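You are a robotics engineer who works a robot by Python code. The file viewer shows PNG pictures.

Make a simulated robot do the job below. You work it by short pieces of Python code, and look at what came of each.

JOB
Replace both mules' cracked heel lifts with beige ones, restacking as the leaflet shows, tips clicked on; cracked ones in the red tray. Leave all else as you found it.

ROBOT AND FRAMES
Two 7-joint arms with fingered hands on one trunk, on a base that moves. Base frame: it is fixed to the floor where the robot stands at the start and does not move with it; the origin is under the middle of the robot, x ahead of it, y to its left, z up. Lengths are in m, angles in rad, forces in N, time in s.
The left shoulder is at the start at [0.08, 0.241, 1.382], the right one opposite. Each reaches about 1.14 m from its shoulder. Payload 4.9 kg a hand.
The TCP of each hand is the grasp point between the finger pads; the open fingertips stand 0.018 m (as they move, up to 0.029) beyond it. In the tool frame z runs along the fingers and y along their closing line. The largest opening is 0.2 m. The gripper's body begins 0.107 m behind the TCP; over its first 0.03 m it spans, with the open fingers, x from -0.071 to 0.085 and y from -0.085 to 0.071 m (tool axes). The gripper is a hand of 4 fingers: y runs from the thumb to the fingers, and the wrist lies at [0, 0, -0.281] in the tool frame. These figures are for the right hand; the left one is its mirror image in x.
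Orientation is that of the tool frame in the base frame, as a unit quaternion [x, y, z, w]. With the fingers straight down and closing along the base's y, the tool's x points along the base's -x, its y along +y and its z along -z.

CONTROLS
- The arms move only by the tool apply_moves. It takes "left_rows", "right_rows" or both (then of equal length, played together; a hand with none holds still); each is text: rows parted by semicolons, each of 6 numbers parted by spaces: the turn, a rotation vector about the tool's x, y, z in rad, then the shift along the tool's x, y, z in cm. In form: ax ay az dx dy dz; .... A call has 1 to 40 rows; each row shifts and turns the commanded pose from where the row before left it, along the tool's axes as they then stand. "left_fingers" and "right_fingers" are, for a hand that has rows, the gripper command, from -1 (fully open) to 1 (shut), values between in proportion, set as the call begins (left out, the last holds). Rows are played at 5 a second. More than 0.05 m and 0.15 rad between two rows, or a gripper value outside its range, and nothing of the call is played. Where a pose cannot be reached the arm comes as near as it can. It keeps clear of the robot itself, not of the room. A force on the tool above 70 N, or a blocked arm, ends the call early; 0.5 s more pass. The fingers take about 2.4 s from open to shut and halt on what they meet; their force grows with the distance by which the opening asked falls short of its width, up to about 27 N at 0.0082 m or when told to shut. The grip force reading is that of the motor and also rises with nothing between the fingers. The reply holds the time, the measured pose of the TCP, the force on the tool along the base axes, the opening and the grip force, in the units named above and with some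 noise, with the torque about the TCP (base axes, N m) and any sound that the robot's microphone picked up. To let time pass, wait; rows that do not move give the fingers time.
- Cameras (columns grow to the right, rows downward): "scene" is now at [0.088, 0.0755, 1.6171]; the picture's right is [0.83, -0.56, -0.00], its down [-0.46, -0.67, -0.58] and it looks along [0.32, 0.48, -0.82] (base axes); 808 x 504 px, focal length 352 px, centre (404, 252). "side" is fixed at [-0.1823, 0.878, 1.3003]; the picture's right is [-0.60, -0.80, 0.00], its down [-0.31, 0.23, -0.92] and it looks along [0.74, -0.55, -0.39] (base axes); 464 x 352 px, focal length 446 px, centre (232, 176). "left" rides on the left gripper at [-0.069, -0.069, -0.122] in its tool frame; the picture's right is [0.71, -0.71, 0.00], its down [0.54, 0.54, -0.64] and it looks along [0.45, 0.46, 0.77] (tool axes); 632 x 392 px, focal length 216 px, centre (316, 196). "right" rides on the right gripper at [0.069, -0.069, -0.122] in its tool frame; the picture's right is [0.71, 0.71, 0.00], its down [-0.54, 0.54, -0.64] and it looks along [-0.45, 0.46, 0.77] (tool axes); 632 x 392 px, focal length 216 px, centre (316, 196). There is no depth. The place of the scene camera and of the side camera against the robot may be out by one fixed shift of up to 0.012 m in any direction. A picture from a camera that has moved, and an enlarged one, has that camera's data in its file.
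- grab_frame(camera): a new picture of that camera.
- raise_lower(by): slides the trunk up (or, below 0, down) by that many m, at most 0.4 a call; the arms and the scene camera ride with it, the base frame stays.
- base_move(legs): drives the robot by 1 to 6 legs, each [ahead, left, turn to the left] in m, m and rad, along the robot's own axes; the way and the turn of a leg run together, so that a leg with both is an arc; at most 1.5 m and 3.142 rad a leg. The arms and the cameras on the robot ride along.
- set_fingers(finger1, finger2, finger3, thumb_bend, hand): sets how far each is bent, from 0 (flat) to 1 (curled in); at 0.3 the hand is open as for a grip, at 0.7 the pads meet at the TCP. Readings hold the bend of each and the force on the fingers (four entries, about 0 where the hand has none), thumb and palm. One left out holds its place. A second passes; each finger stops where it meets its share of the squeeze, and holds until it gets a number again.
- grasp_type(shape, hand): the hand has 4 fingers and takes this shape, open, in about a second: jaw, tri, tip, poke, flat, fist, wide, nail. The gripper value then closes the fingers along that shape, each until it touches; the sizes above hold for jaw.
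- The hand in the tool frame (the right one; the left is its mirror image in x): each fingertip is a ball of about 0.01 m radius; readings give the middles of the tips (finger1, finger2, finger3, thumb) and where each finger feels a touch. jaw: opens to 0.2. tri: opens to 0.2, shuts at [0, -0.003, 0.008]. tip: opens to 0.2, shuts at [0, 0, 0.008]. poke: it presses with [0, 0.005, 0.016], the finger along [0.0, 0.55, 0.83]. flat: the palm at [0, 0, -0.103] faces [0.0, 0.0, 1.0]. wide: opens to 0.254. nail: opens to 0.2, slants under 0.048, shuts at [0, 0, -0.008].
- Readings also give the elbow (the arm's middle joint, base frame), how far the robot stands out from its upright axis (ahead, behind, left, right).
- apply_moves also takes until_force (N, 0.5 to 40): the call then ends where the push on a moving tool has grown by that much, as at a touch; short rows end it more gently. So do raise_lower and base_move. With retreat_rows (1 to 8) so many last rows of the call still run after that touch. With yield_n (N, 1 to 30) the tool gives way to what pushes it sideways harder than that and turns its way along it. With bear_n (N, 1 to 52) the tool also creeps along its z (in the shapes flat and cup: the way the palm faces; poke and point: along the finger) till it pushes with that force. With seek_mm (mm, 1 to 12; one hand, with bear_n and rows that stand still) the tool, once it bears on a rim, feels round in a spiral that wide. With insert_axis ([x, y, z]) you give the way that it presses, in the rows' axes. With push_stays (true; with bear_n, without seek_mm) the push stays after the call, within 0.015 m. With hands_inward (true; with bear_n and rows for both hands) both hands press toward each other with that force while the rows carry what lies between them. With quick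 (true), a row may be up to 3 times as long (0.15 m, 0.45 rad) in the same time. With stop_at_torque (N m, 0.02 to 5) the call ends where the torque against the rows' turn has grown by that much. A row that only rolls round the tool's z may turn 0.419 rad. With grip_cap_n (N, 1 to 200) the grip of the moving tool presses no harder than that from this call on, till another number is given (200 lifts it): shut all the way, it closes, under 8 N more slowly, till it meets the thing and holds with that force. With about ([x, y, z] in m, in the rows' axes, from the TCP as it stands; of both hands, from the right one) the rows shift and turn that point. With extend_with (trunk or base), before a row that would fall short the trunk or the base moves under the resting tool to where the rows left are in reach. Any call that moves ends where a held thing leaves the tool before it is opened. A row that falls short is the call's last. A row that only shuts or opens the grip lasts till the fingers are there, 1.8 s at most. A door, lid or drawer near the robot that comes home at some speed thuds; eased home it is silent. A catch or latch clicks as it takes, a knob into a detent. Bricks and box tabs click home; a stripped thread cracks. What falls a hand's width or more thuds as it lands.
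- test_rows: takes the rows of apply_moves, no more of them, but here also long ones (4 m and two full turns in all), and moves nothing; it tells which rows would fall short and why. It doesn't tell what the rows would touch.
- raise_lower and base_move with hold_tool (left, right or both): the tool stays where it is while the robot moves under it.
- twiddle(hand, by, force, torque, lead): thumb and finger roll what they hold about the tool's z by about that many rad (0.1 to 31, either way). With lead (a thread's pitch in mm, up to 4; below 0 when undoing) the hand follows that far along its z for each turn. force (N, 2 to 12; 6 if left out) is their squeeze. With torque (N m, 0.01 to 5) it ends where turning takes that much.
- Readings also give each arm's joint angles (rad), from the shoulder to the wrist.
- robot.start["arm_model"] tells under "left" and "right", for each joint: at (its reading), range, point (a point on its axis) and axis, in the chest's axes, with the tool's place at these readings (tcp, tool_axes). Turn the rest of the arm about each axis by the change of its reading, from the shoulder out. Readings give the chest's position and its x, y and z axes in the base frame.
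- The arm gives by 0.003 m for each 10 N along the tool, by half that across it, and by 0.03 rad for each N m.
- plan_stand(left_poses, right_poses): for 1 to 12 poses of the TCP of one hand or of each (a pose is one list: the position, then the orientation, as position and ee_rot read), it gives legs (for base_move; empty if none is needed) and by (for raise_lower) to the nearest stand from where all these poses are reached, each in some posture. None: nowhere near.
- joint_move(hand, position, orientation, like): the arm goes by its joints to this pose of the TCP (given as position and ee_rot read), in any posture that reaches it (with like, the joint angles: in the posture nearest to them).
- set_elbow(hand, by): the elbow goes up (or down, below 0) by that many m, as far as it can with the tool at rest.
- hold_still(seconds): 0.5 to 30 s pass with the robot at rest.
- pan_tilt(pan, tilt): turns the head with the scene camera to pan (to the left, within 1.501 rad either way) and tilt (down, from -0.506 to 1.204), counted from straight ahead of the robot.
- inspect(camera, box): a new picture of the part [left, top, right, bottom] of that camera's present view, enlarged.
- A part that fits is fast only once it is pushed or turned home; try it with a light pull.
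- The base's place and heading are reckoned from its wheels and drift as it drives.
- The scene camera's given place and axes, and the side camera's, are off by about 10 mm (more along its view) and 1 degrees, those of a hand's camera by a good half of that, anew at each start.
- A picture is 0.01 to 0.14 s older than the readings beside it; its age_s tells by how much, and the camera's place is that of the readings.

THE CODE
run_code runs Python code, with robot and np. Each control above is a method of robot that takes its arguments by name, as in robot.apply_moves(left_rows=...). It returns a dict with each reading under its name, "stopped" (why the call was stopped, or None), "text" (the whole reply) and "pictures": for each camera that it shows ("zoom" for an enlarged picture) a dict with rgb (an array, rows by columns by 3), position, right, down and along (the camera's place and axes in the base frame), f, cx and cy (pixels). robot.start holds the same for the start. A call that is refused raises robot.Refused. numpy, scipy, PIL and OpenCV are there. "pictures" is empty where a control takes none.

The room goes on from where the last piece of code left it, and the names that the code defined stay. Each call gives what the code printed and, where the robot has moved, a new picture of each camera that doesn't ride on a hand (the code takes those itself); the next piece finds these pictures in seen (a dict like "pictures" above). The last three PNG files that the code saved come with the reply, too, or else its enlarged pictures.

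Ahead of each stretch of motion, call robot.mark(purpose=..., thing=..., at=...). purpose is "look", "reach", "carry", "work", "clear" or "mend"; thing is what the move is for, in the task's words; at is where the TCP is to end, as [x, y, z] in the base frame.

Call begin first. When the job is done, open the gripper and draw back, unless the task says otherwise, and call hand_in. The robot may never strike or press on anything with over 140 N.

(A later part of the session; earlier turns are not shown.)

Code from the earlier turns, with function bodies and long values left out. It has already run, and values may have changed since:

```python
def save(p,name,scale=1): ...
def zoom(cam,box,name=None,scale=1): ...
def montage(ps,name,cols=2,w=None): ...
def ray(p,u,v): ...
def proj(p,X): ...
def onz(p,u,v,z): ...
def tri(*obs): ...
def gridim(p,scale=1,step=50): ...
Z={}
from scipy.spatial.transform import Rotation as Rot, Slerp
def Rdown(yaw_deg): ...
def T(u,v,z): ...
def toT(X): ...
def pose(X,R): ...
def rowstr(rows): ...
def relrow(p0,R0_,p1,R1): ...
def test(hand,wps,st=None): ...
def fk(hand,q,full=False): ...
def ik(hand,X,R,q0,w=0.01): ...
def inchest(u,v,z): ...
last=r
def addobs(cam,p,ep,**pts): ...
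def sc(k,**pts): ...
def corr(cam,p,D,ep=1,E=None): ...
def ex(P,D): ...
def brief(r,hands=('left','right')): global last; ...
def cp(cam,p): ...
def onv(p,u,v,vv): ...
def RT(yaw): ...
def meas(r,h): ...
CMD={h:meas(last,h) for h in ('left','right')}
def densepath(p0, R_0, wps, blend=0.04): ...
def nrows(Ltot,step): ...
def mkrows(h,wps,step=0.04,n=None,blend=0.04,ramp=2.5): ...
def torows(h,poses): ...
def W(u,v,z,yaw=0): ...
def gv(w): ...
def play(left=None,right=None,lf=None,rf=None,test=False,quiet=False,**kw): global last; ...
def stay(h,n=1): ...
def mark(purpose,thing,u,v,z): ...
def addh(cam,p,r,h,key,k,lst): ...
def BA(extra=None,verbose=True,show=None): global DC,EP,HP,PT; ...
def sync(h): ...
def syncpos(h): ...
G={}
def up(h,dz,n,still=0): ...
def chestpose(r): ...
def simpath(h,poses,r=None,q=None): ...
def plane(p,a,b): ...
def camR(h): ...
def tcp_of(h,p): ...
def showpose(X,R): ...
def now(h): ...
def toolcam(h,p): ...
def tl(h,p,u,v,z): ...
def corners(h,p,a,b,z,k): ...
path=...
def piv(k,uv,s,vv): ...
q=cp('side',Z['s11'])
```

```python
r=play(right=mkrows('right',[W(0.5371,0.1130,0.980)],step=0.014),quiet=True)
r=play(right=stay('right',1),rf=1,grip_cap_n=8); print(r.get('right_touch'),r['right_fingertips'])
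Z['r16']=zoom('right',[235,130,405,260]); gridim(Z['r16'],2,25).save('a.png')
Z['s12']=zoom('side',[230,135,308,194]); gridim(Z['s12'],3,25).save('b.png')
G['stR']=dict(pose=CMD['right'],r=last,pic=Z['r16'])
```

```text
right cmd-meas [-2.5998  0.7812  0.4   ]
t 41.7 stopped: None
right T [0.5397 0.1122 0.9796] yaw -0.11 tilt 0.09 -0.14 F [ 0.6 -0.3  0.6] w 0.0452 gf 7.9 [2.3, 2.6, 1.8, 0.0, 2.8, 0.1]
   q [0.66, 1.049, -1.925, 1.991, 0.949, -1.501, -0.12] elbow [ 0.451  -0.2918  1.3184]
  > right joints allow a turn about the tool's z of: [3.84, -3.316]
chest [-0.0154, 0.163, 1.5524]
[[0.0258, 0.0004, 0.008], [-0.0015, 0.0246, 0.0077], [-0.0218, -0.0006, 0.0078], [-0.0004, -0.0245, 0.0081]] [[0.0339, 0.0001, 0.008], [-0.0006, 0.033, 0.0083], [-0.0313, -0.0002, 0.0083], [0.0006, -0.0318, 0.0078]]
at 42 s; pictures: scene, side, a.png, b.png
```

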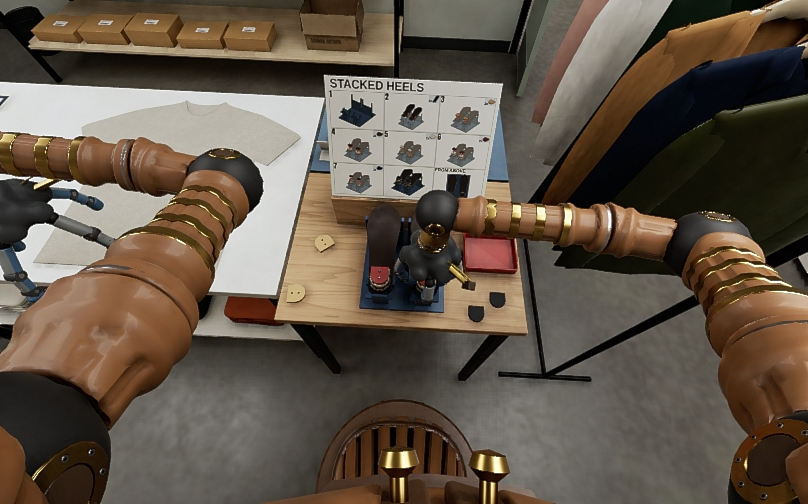

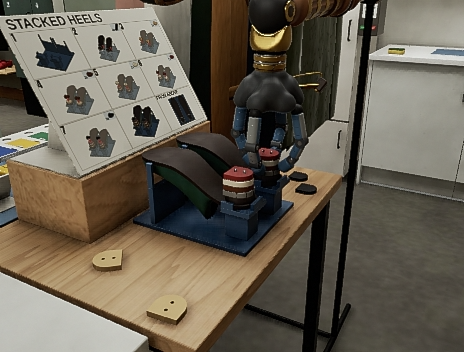

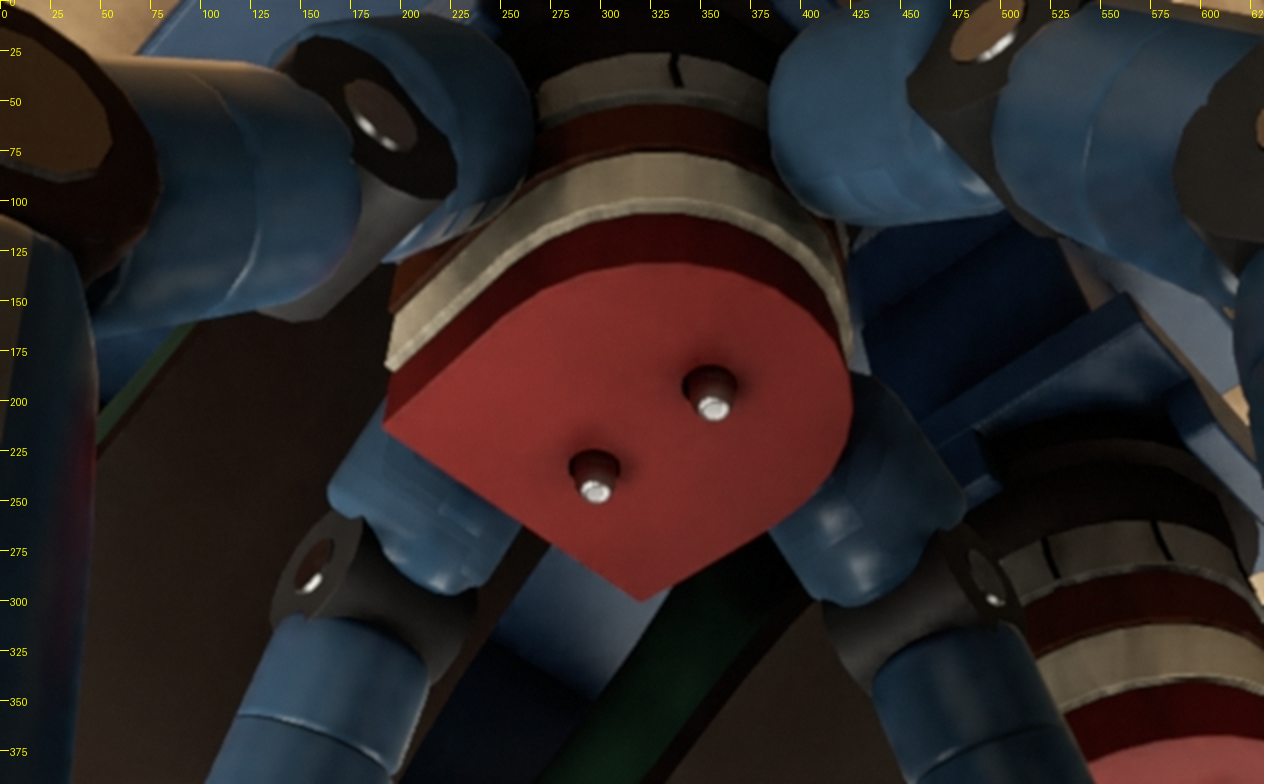

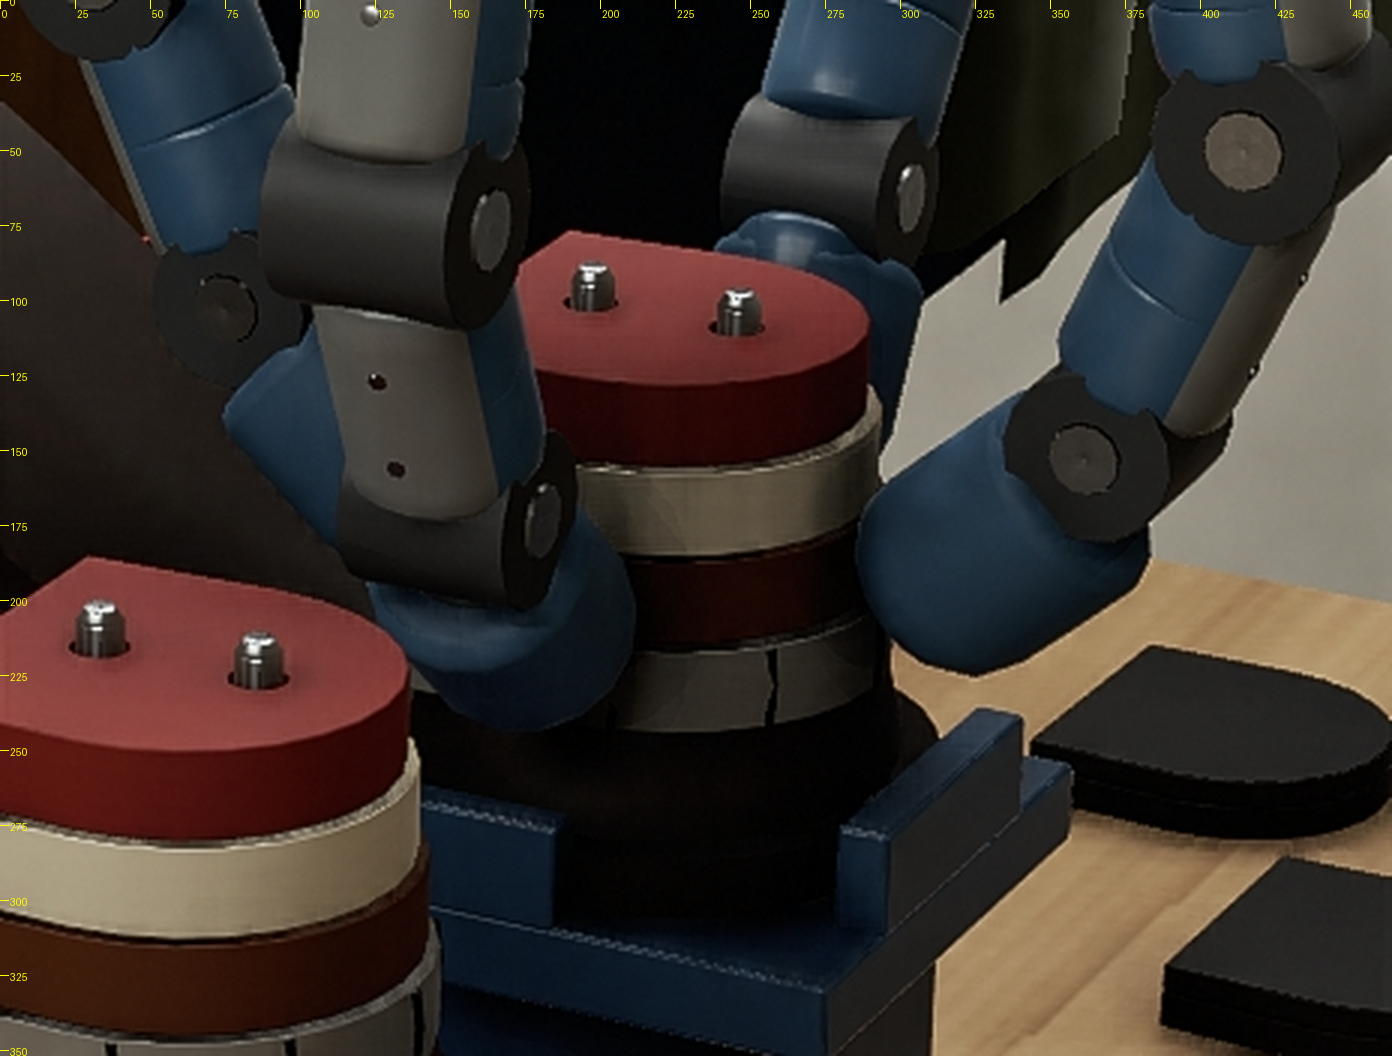

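```python
corners('right',Z['r16'],(715/2*2,410),(596,492),0.979-0.9987,2)
corners('right',Z['r16'],(383,427),(641,602),0.979-0.9942,2)
mark('carry','brown, cream and red lifts of the right mule',0.43,-0.17,1.06)
r=play(right=up('right',0.014,5),until_force=6,grip_cap_n=10)
Z['r17']=zoom('right',[235,130,405,260]); gridim(Z['r17'],2,25).save('a.png')
Z['s13']=zoom('side',[230,135,308,194]); gridim(Z['s13'],2,25).save('b.png')
```

```text
mid [  2.61  -0.19 -19.7 ] len 17.44 ang -178.71
mid [-18.86  -0.42 -15.2 ] len 41.50 ang 90.21
right cmd-meas [ 0.37    0.3014 -0.3   ]
t 43.0 stopped: None
right T [0.5367 0.1127 0.9943] yaw -0.11 tilt 0.09 -0.14 F [ 0.8 -0.2 -0.6] w 0.0427 gf 9.9 [9.5, 10.3, 7.7, 0.0, 10.1, 0.0]
   q [0.661, 1.058, -1.909, 2.016, 0.963, -1.522, -0.11] elbow [ 0.4518 -0.2932  1.3226]
  > right joints allow a turn about the tool's z of: [3.665, -3.316]
chest [-0.0152, 0.1631, 1.5524]
at 43 s; pictures: scene, side, a.png, b.png
```

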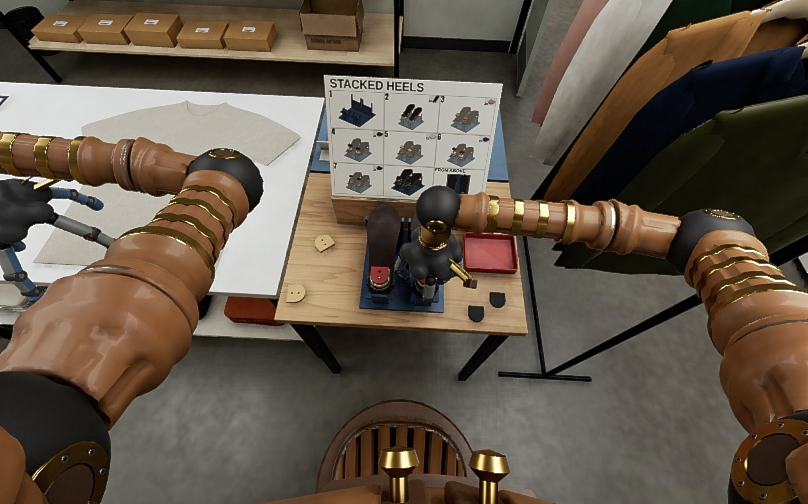

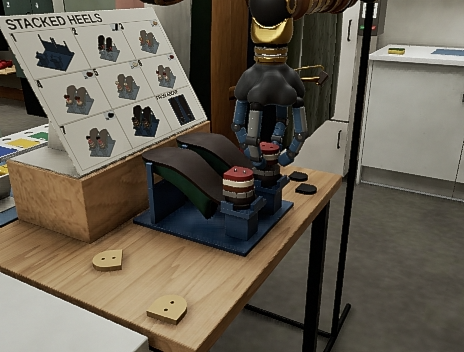

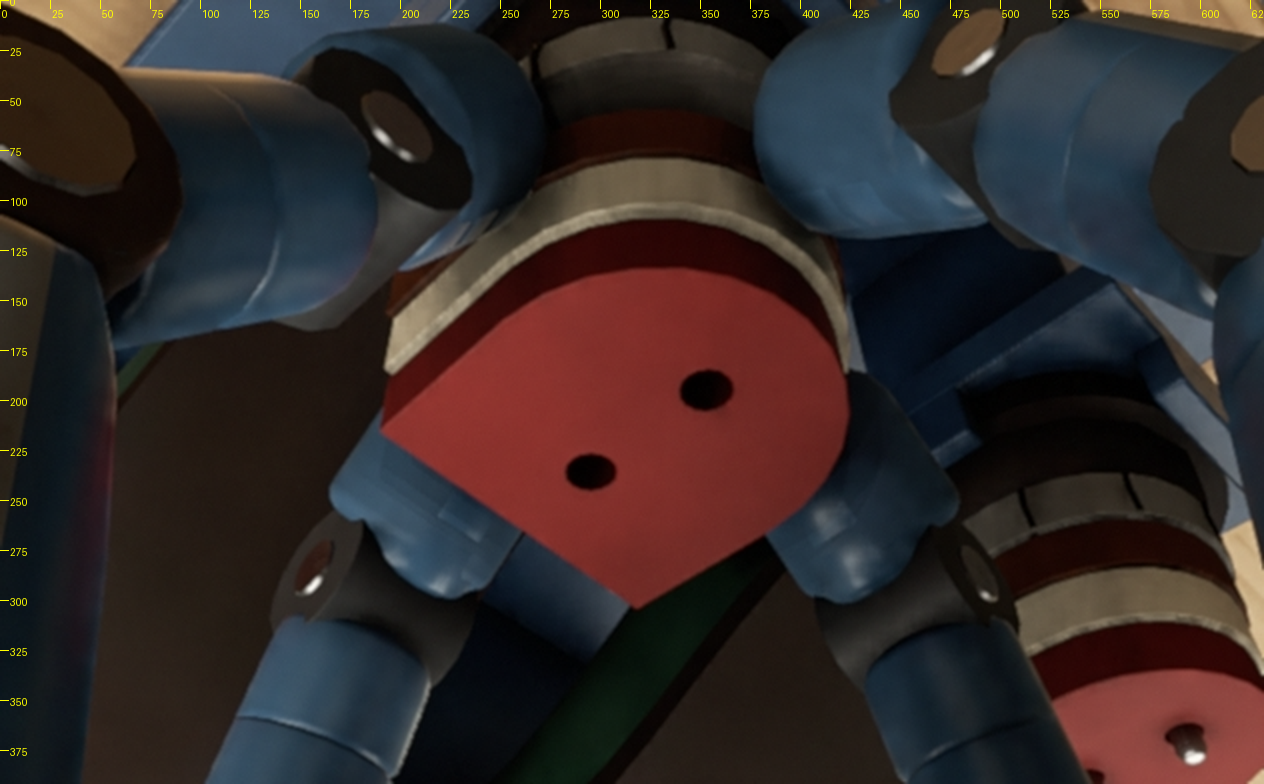

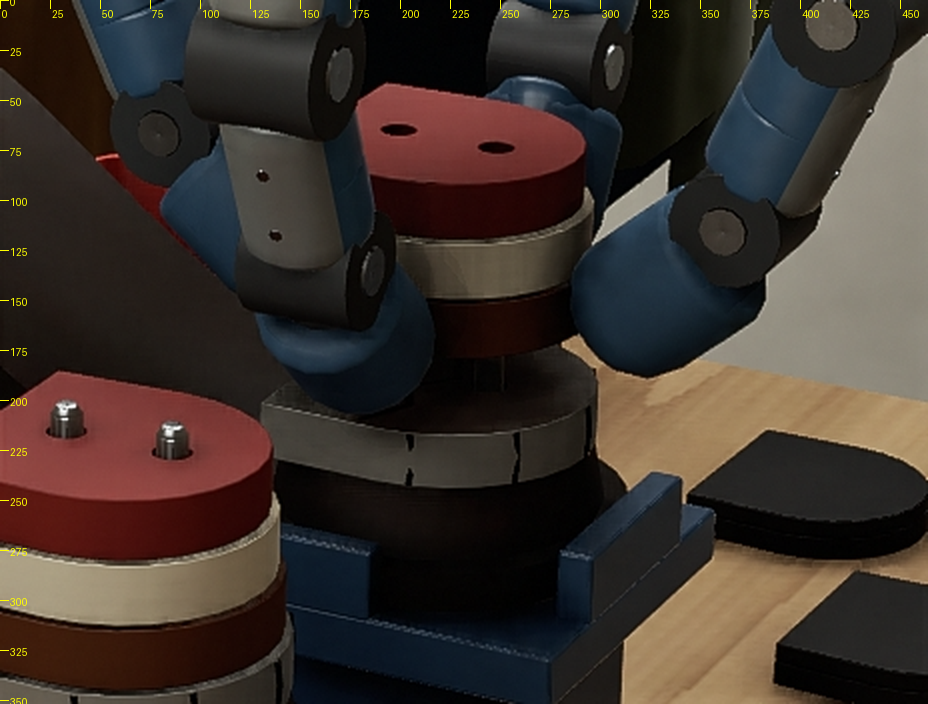

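```python
r=play(right=up('right',0.027,7),until_force=6)
now('right')
Z['r18']=zoom('right',[235,110,405,260]); gridim(Z['r18'],2.5,25).save('a.png')
Z['s14']=zoom('side',[230,120,308,179]); gridim(Z['s14'],3,25).save('b.png')
G['stR']['hover']=dict(pose=CMD['right'],pic=Z['r18'],side=Z['s14'])
```

```text
right cmd-meas [-1.0048 -0.059  -0.4   ]
t 44.8 stopped: None
right T [0.5381 0.1131 1.0214] yaw -0.11 tilt 0.09 -0.14 F [-0.1 -0.   0. ] w 0.0422 gf 9.9 [9.1, 10.7, 7.9, 0.0, 10.1, 0.1]
   q [0.656, 1.089, -1.874, 2.054, 1.004, -1.553, -0.091] elbow [ 0.4566 -0.297   1.3319]
  > right joints allow a turn about the tool's z of: [3.491, -3.142]
chest [-0.0154, 0.163, 1.5528]
right now T [0.5383 0.112  1.0207] yaw -0.12  z-axis(u,v) deg -0.04 0.01 | cmd-now mm [-1.2068  0.9818  0.3411]
at 45 s; pictures: scene, side, a.png, b.png
```

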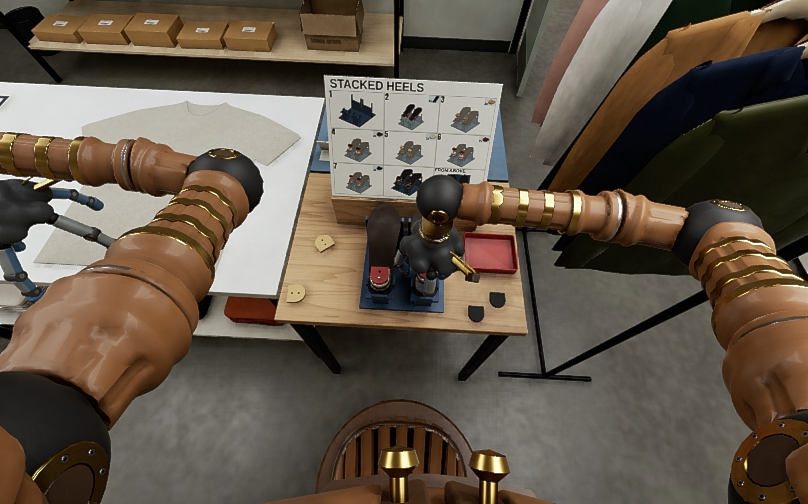

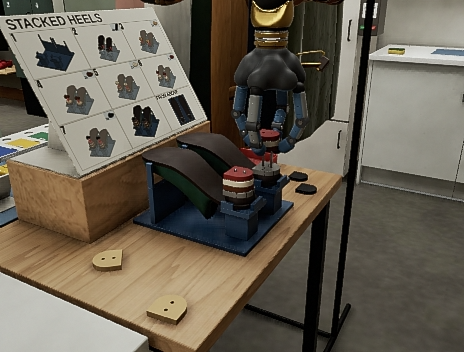

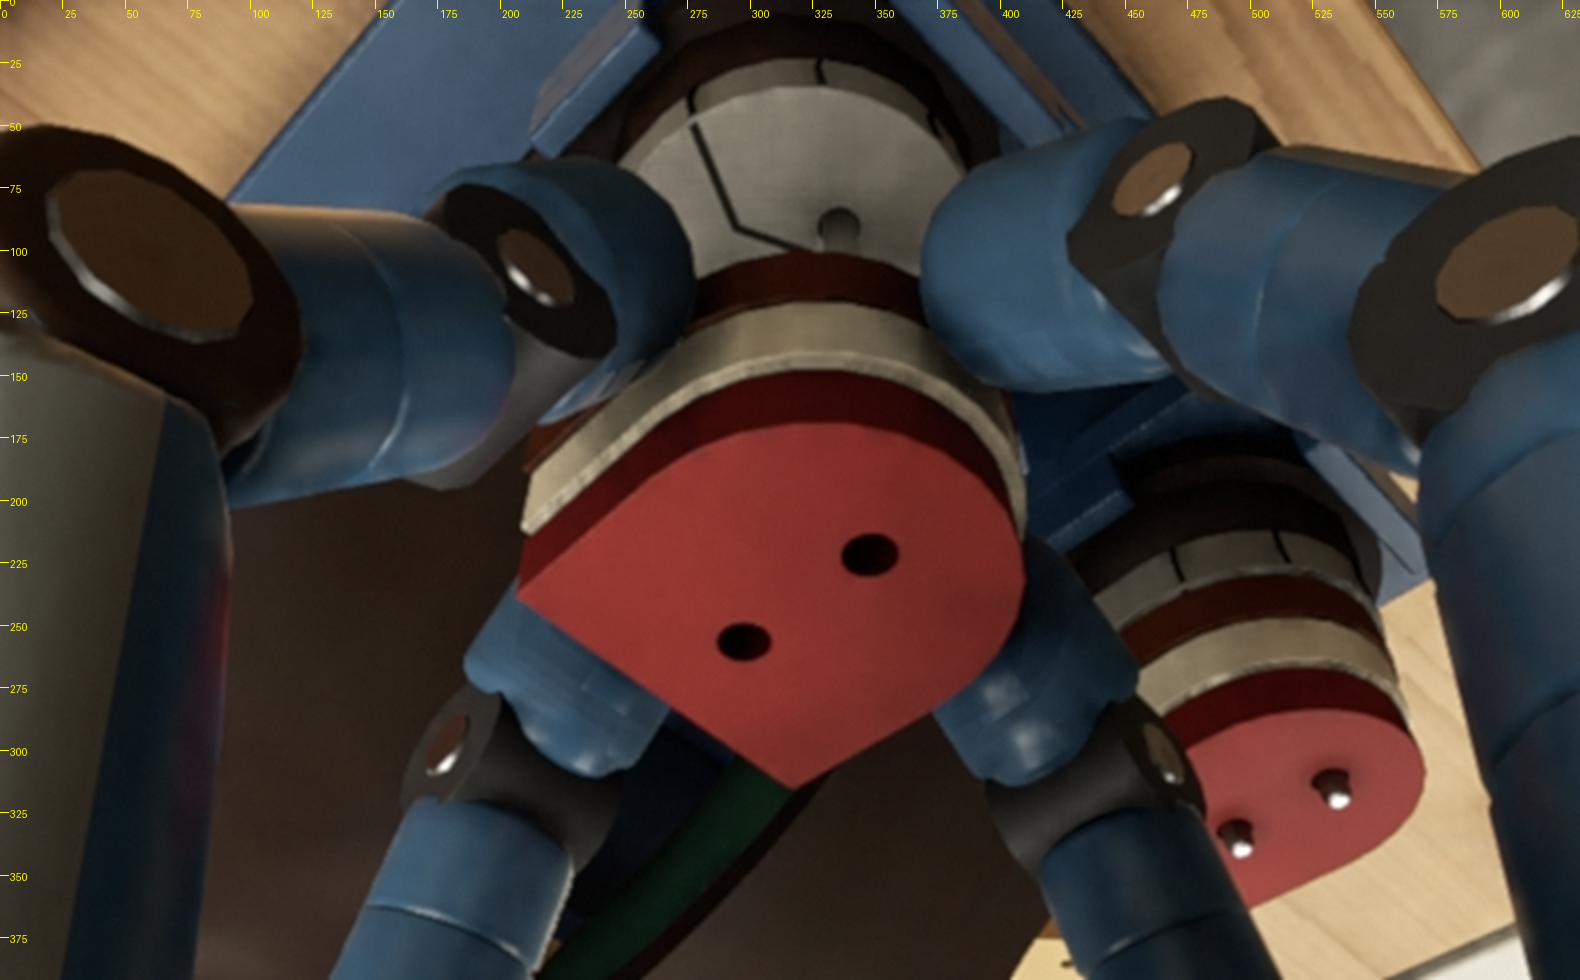

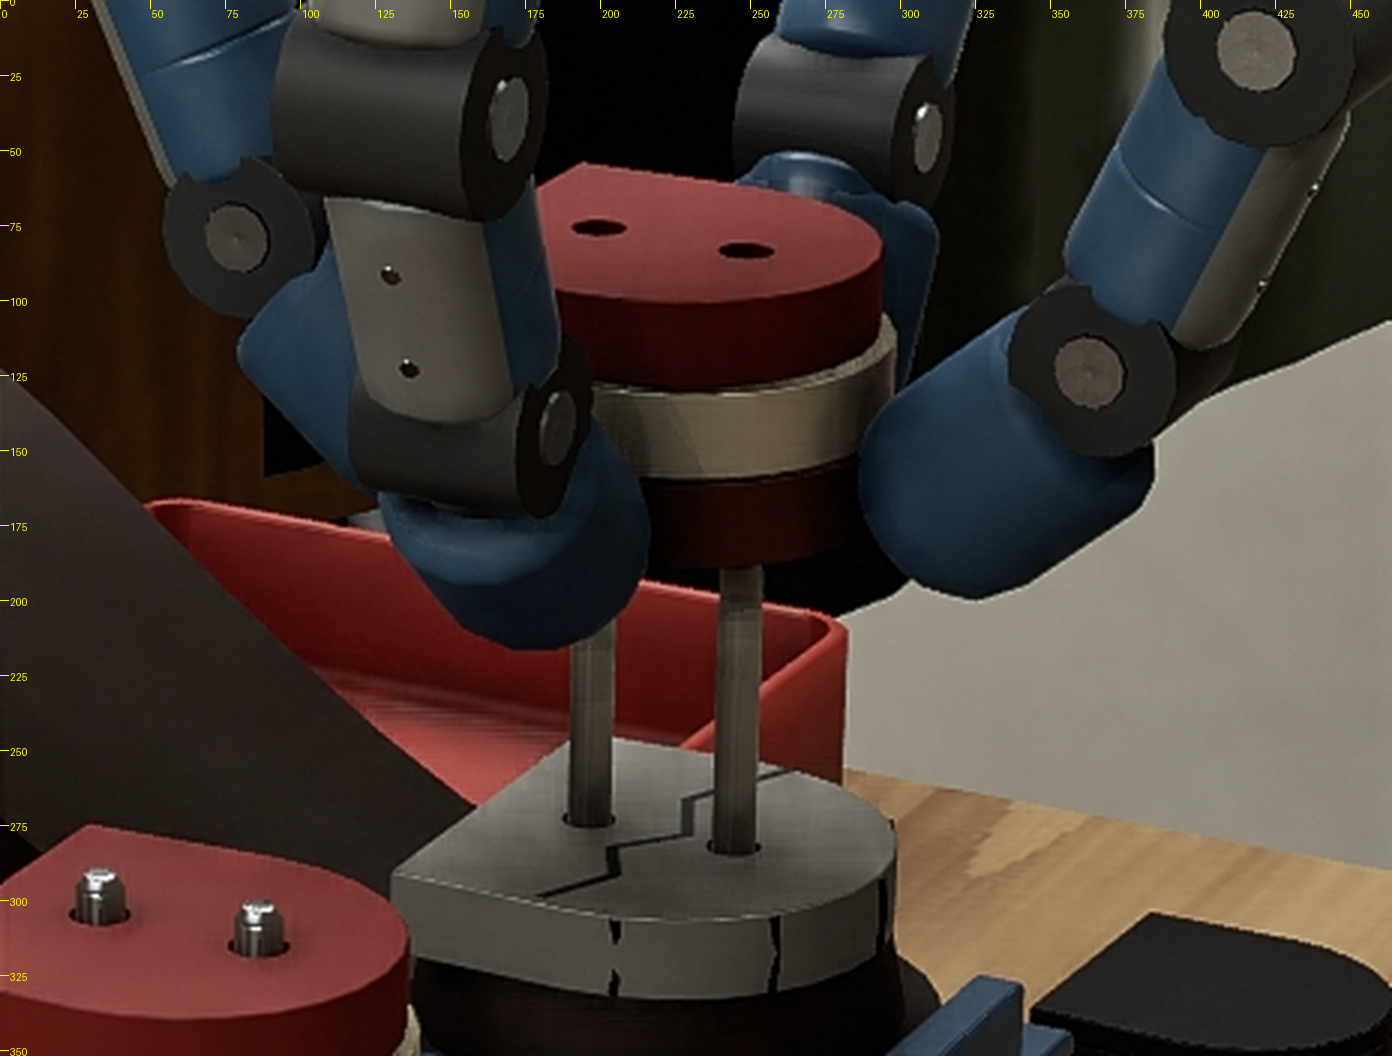

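```python
PARK=(0.42,-0.17,1.06)
path=mkrows('right',[W(0.5371,0.113,1.055),W(0.45,0.02,1.06),W(*PARK)],step=0.03,blend=[0.025,0.08],ramp=4)
for o in simpath('right',path)[::2]: print(*o)
print(play(right=path,test=True))
c,A=chestpose(last)
def ikb(h,X,R,q0,w=0.02): return ik(h,A.T@(X-c),Rot.from_matrix(A.T)*R,np.array(q0),w)
qL=np.array(last['left_joint angles'])
for tgt in [(0.50,0.50,1.12,-90),(0.50,0.60,1.10,-90),(0.52,0.40,1.10,-90),(0.54,0.11,1.08,-90)]:
  for q0 in ([0.8,1.0,-1.3,1.9,1.0,-1.8,1.2],[0.8,0.6,-0.7,1.9,0.6,-1.9,1.2]):
    q,e=ikb('left',*W(*tgt),q0)
    P=np.array([toT(c+A@fk('left',qL+(q-qL)*s)[0]) for s in np.linspace(0,1,11)])
    d=P[-1]-P[0];d/=np.linalg.norm(d);dev=np.linalg.norm((P-P[0])-np.outer((P-P[0])@d,d),axis=1)
    print(tgt,q,round(e,4),'elbow',toT(c+A@fk('left',q,True)[2][3]),'dev',dev.max().round(3),P[5])
```

```text
[0.5371 0.113  1.026 ] [ 0.4616 -0.2939  1.3356] [ 0.6485  1.0904 -1.8653  2.0458  1.0143 -1.5538 -0.0984] 4.601179547381619e-06
[0.5277 0.103  1.0544] [ 0.4608 -0.3062  1.3468] [ 0.6751  1.1167 -1.8424  2.1156  1.0476 -1.5925 -0.0753] 1.0135418287596565e-05
[0.4847 0.0562 1.058 ] [ 0.4271 -0.3544  1.3514] [ 0.8185  1.1364 -1.9323  2.2631  1.0142 -1.593  -0.0543] 2.5284535750311364e-05
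[ 0.4521 -0.0022  1.0596] [ 0.3806 -0.4098  1.3688] [ 0.99    1.1879 -2.0294  2.3784  0.983  -1.5575 -0.0903] 2.7816954341314178e-05
[ 0.4362 -0.0672  1.06  ] [ 0.3234 -0.462   1.3998] [ 1.1678  1.269  -2.1027  2.4364  0.9726 -1.4838 -0.1949] 3.208062461759758e-05
[ 0.4263 -0.1302  1.06  ] [ 0.2635 -0.4998  1.4355] [ 1.3268  1.3565 -2.1495  2.453   0.9812 -1.3952 -0.3294] 3.12652121614744e-05
[ 0.4208 -0.165   1.06  ] [ 0.2299 -0.5148  1.4562] [ 1.4085  1.4056 -2.1681  2.4501  0.993  -1.3425 -0.4124] 1.4450118683377605e-05
every row is in reach
right fingertips at the last pose, as now bent (base frame): [[0.426, 0.007, 1.052], [0.441, 0.05, 1.052], [0.482, 0.032, 1.052], [0.467, -0.009, 1.052]]
(0.5, 0.5, 1.12, -90) [ 1.4915  1.0783 -1.7615  2.3314  1.0851 -1.7772  0.8391] 0.0002 elbow [0.2001 0.7791 1.335 ] dev 0.608 [0.7165 0.837  1.7079]
(0.5, 0.5, 1.12, -90) [ 1.5322  0.8392 -1.6583  2.3314  0.952  -1.9971  0.6971] 0.0003 elbow [0.1825 0.7218 1.2518] dev 0.487 [0.6768 0.8846 1.5969]
(0.5, 0.6, 1.1, -90) [ 1.6577  1.1186 -1.7719  2.215   1.093  -1.69    0.5771] 0.0002 elbow [0.1345 0.794  1.3505] dev 0.594 [0.6937 0.896  1.7148]
(0.5, 0.6, 1.1, -90) [ 1.7051  0.7781 -1.5967  2.2149  0.8805 -1.9971  0.3679] 0.0003 elbow [0.1277 0.7093 1.234 ] dev 0.413 [0.6238 0.9583 1.555 ]
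(0.52, 0.4, 1.1, -90) [ 1.2493  1.0012 -1.7701  2.2985  1.0151 -1.807   1.0424] 0.0002 elbow [0.2847 0.7333 1.3053] dev 0.599 [0.7688 0.7755 1.6713]
(0.52, 0.4, 1.1, -90) [ 1.2921  0.7852 -1.6786  2.2985  0.8829 -1.9971  0.8988] 0.0002 elbow [0.2542 0.6827 1.2339] dev 0.491 [0.7327 0.822  1.572 ]
(0.54, 0.11, 1.08, -90) [ 0.4501  0.8458 -1.5224  1.9975  0.9045 -1.8828  1.4226] 0.0001 elbow [0.4486 0.5016 1.2583] dev 0.574 [0.8909 0.5818 1.5528]
(0.54, 0.11, 1.08, -90) [ 0.428   0.7036 -1.403   1.9975  0.7773 -1.9971  1.313 ] 0.0002 elbow [0.4129 0.4779 1.2168] dev 0.509 [0.8687 0.6124 1.485 ]
at 45 s; pictures: scene, side
```

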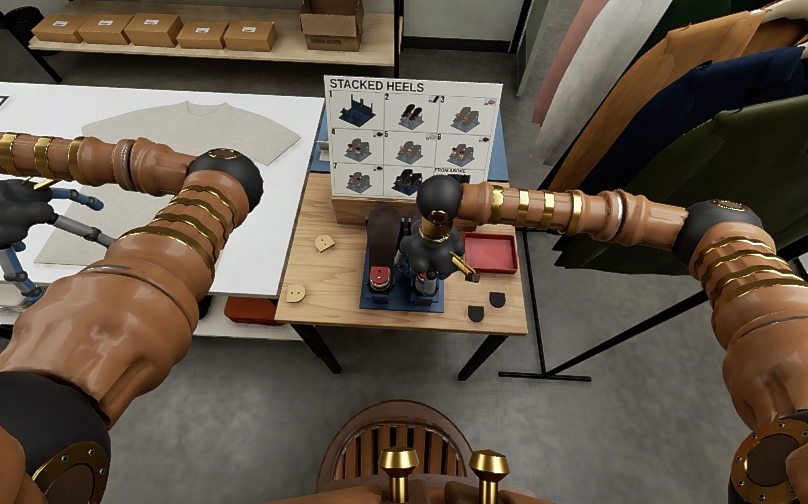

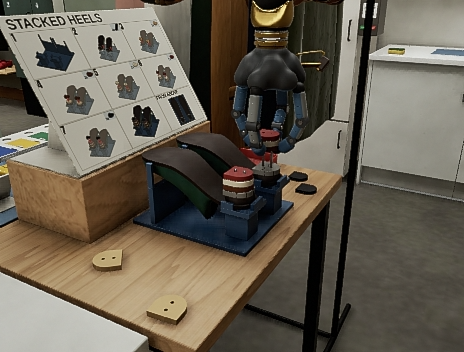

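```python
PARK=(0.43,-0.17,1.05)
mark('carry','brown, cream and red lifts of the right mule',*PARK)
path=mkrows('right',[W(0.5371,0.113,1.052),W(0.455,0.02,1.052),W(*PARK)],step=0.03,blend=[0.025,0.08],ramp=4)
r=play(right=path)
Z['r19']=zoom('right',[235,110,405,260]); gridim(Z['r19'],2,25).save('a.png')
c,A=chestpose(last)
X,R=W(0.52,0.36,1.10,-90)
q,e=ikb('left',X,R,[1.1,1.0,-1.7,2.2,1.0,-1.8,1.1]); print(q,e)
mark('reach','cracked lift of the right mule',0.536,0.112,0.975)
try:
    r=robot.joint_move(hand='left',position=[float(x) for x in X],orientation=[float(x) for x in R.as_quat()],like=[float(x) for x in q]); brief(r)
    CMD['left']=(X,R)
except robot.Refused as e: print('refused',e)
```

```text
right cmd-meas [-1.7328  2.3667 -0.1   ]
t 48.0 stopped: None
right T [ 0.4317 -0.1724  1.0501] yaw -0.11 tilt 0.11 -0.02 F [-0.3  0.1  0.4] w 0.0431 gf 9.5 [9.9, 11.2, 7.6, 0.1, 9.9, 0.1]
   q [1.414, 1.396, -2.169, 2.419, 0.991, -1.332, -0.44] elbow [ 0.2276 -0.5128  1.4516]
  > right joints allow a turn about the tool's z of: [4.014, -2.967]
chest [-0.0146, 0.1599, 1.5532]
[ 1.1569  0.985  -1.7632  2.2936  1.0067 -1.8186  1.1251] 2.450724099368825e-05
t 57.8 stopped: None
left T [0.5205 0.359  1.0988] yaw -89.95 tilt 0.10 0.06 F [0.5 0.2 0.5] w 0.2001 gf 0.1 [0.0, 0.1, 0.1, 0.0, 0.1, 0.0]
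   q [1.157, 0.956, -1.747, 2.306, 0.993, -1.855, 1.122] elbow [0.3117 0.7078 1.2889]
right T [ 0.4312 -0.1732  1.0488] yaw -0.11 tilt 0.11 -0.02 F [-0.4  0.4  0. ] w 0.0421 gf 10.3 [9.1, 12.0, 7.8, 0.1, 10.5, 0.0]
   q [1.414, 1.398, -2.169, 2.421, 0.993, -1.332, -0.44] elbow [ 0.2276 -0.5128  1.4516]
chest [-0.016, 0.1601, 1.5513]
at 58 s; pictures: scene, side, a.png
```

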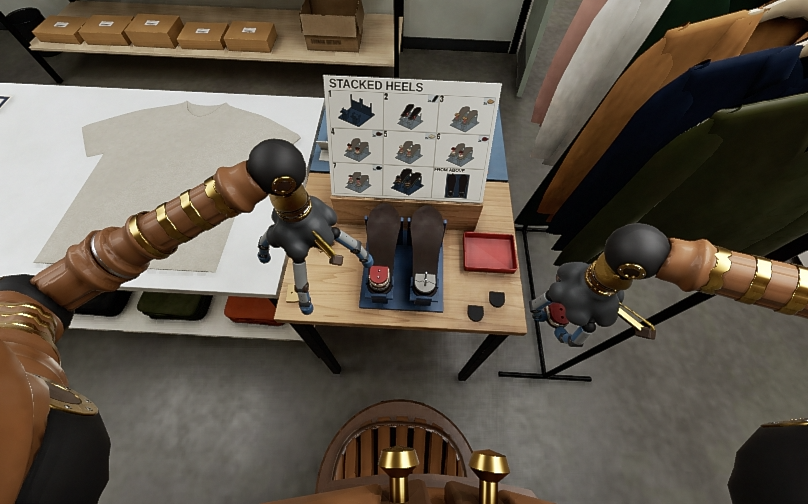

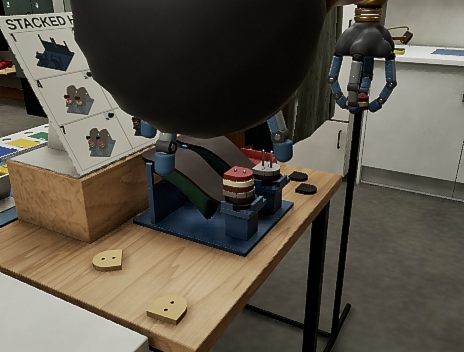

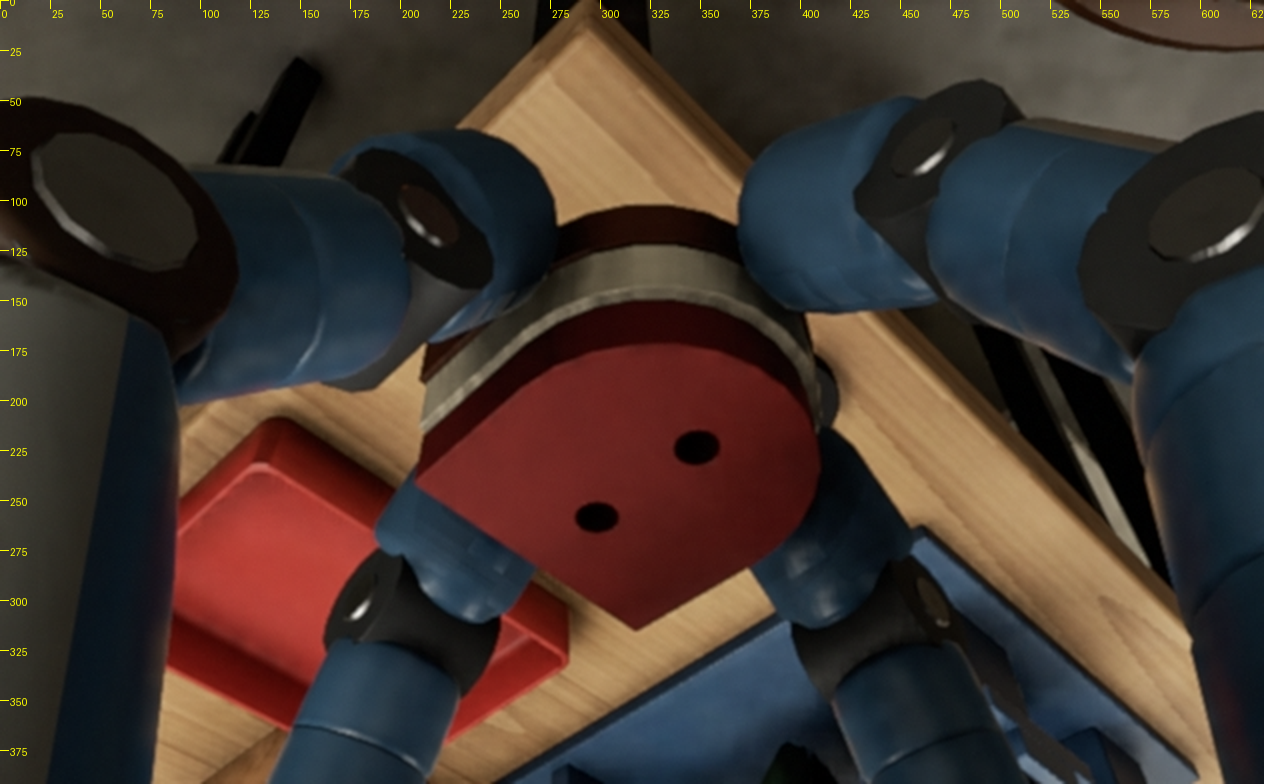

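```python
now('left')
Z['l1']=robot.grab_frame(camera='left')['pictures']['left']; save(Z['l1'],'c.png',1.5)
q=cp('left',Z['l1'])
def zoomat(cam,X,half,name=None):
    p=robot.grab_frame(camera=cam)['pictures'][cam];c_=proj(cp(cam,p),X);H,Wd=p['rgb'].shape[:2]
    hh=half*H/Wd;x0=np.clip(c_[0]-half,0,Wd-2*half);y0=np.clip(c_[1]-hh,0,H-2*hh)
    z=zoom(cam,[x0,y0,x0+2*half,y0+2*hh])
    if name: Z[name]=z
    return z
zoomat('left',PT['Ah_flat'],53,'l1A');zoomat('left',PT['Bh_flat'],53,'l1B')
montage([gridim(Z['l1A'],1.5),gridim(Z['l1B'],1.5)],'a.png')
path=mkrows('left',[W(0.536,0.112,1.075,-90),W(0.536,0.112,1.03,-90)],step=0.032,blend=0.04,ramp=3)
print(play(left=path,test=True))
r=play(left=path,lf=gv(0.063))
now('left')
Z['l2']=zoom('left',[235,95,405,215]); gridim(Z['l2'],2.5,25).save('b.png')
```

```text
left now T [0.5217 0.359  1.1003] yaw -89.97  z-axis(u,v) deg -0.02 0.15 | cmd-now mm [-1.6982  0.9594 -0.2562]
every row is in reach
left fingertips at the last pose, as now bent (base frame): [[0.486, 0.225, 1.022], [0.541, 0.371, 1.022], [0.395, 0.425, 1.022], [0.34, 0.279, 1.022]]
left cmd-meas [1.5913 0.7682 0.8   ]
t 60.5 stopped: None
left T [0.5344 0.1112 1.0292] yaw -89.95 tilt 0.25 0.03 F [0.3 0.1 0.3] w 0.0629 gf 0.1 [0.1, 0.0, 0.0, 0.0, 0.0, 0.1]
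   q [0.476, 0.963, -1.719, 1.962, 0.955, -1.677, 1.503] elbow [0.4707 0.5228 1.2927]
  > left joints allow a turn about the tool's z of: [4.712, -1.745]
chest [-0.016, 0.1588, 1.5528]
left now T [0.5364 0.1123 1.0299] yaw -89.97  z-axis(u,v) deg -0.13 0.25 | cmd-now mm [-0.4213 -0.3034  0.0615]
at 60 s; pictures: scene, side, c.png, a.png, b.png
```

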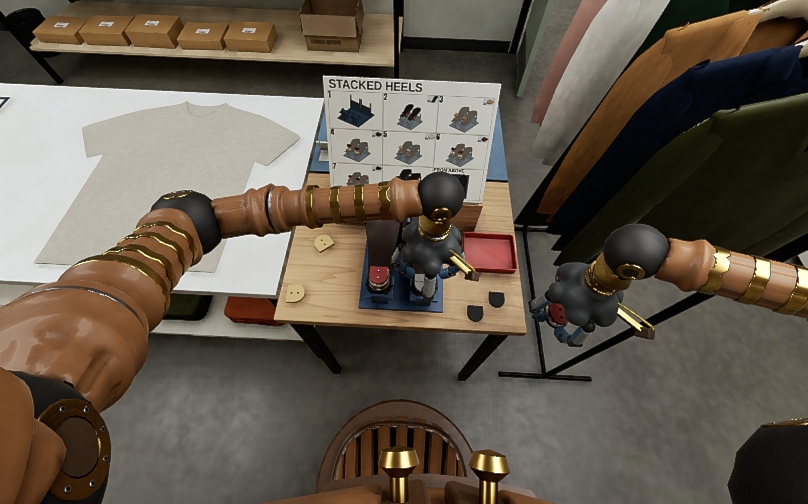

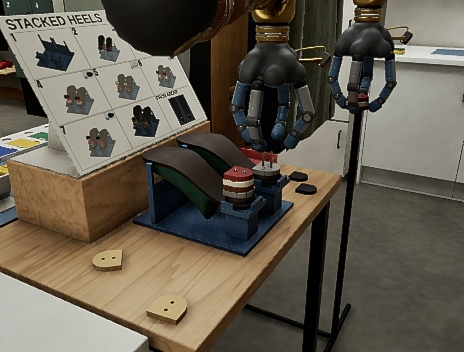

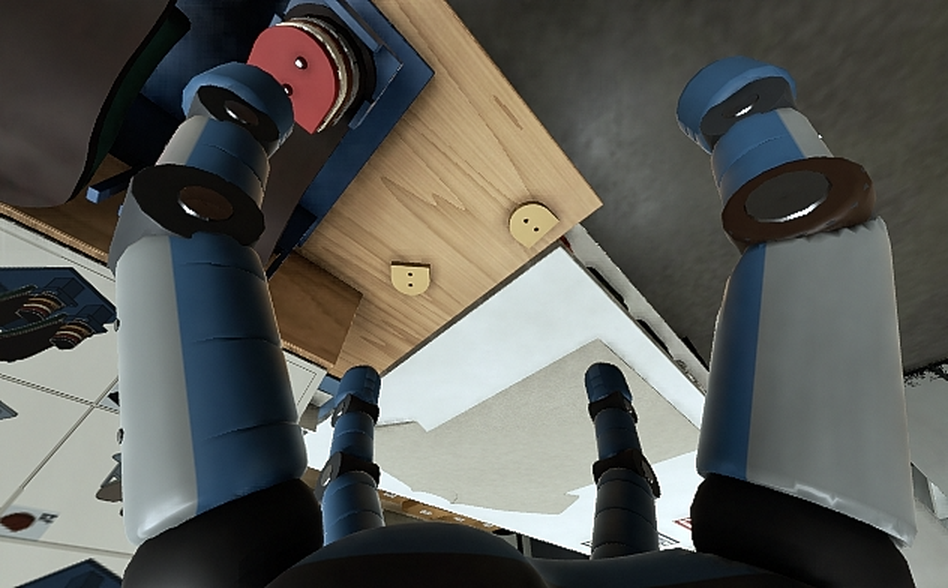

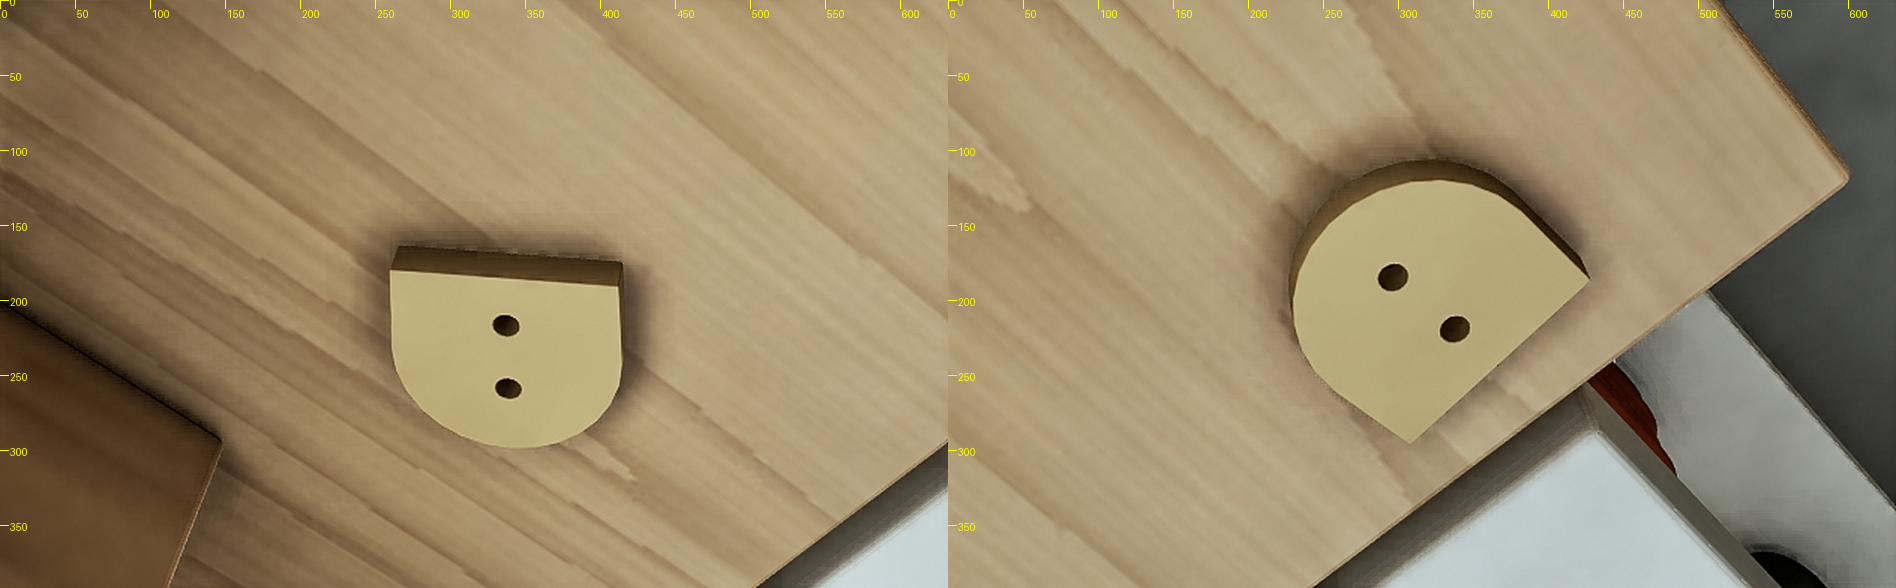

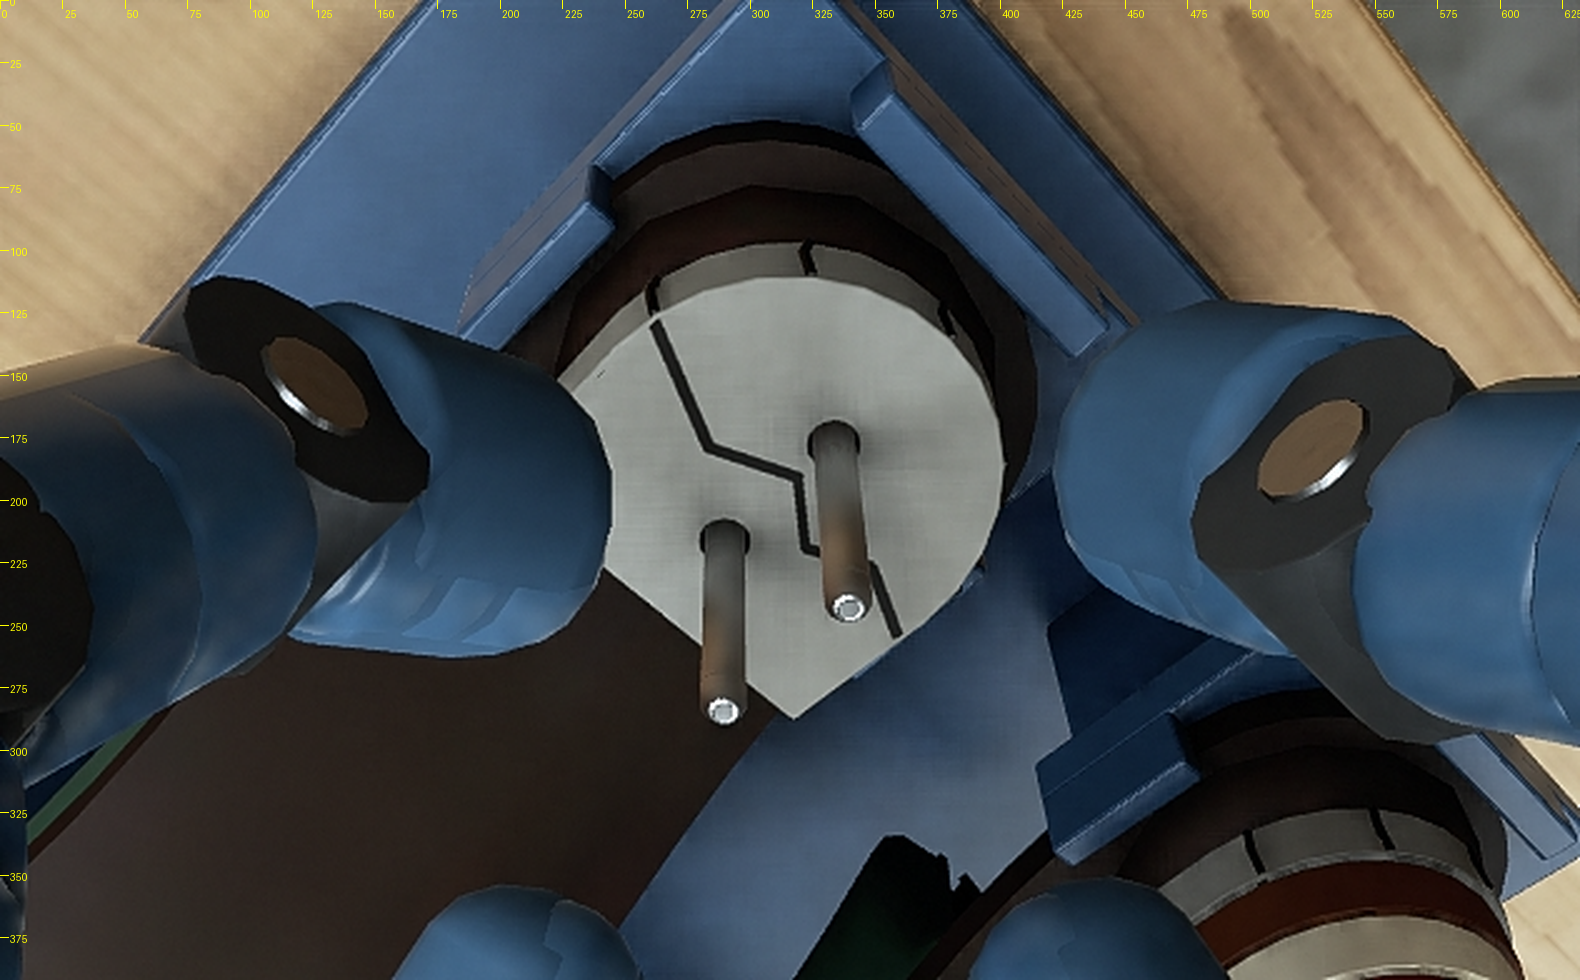

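```python
Z['l3']=zoom('left',[215,110,425,290]); gridim(Z['l3'],2.5,25).save('a.png')
Z['s15']=zoom('side',[220,95,325,190]); gridim(Z['s15'],3,25).save('b.png')
print(last['left_fingertips'])
```

```text
[[-0.0362, 0.0001, 0.0069], [0.0002, 0.036, 0.0063], [0.0363, 0.0, 0.006], [0.001, -0.0416, 0.0071]]
at 60 s; pictures: a.png, b.png
```

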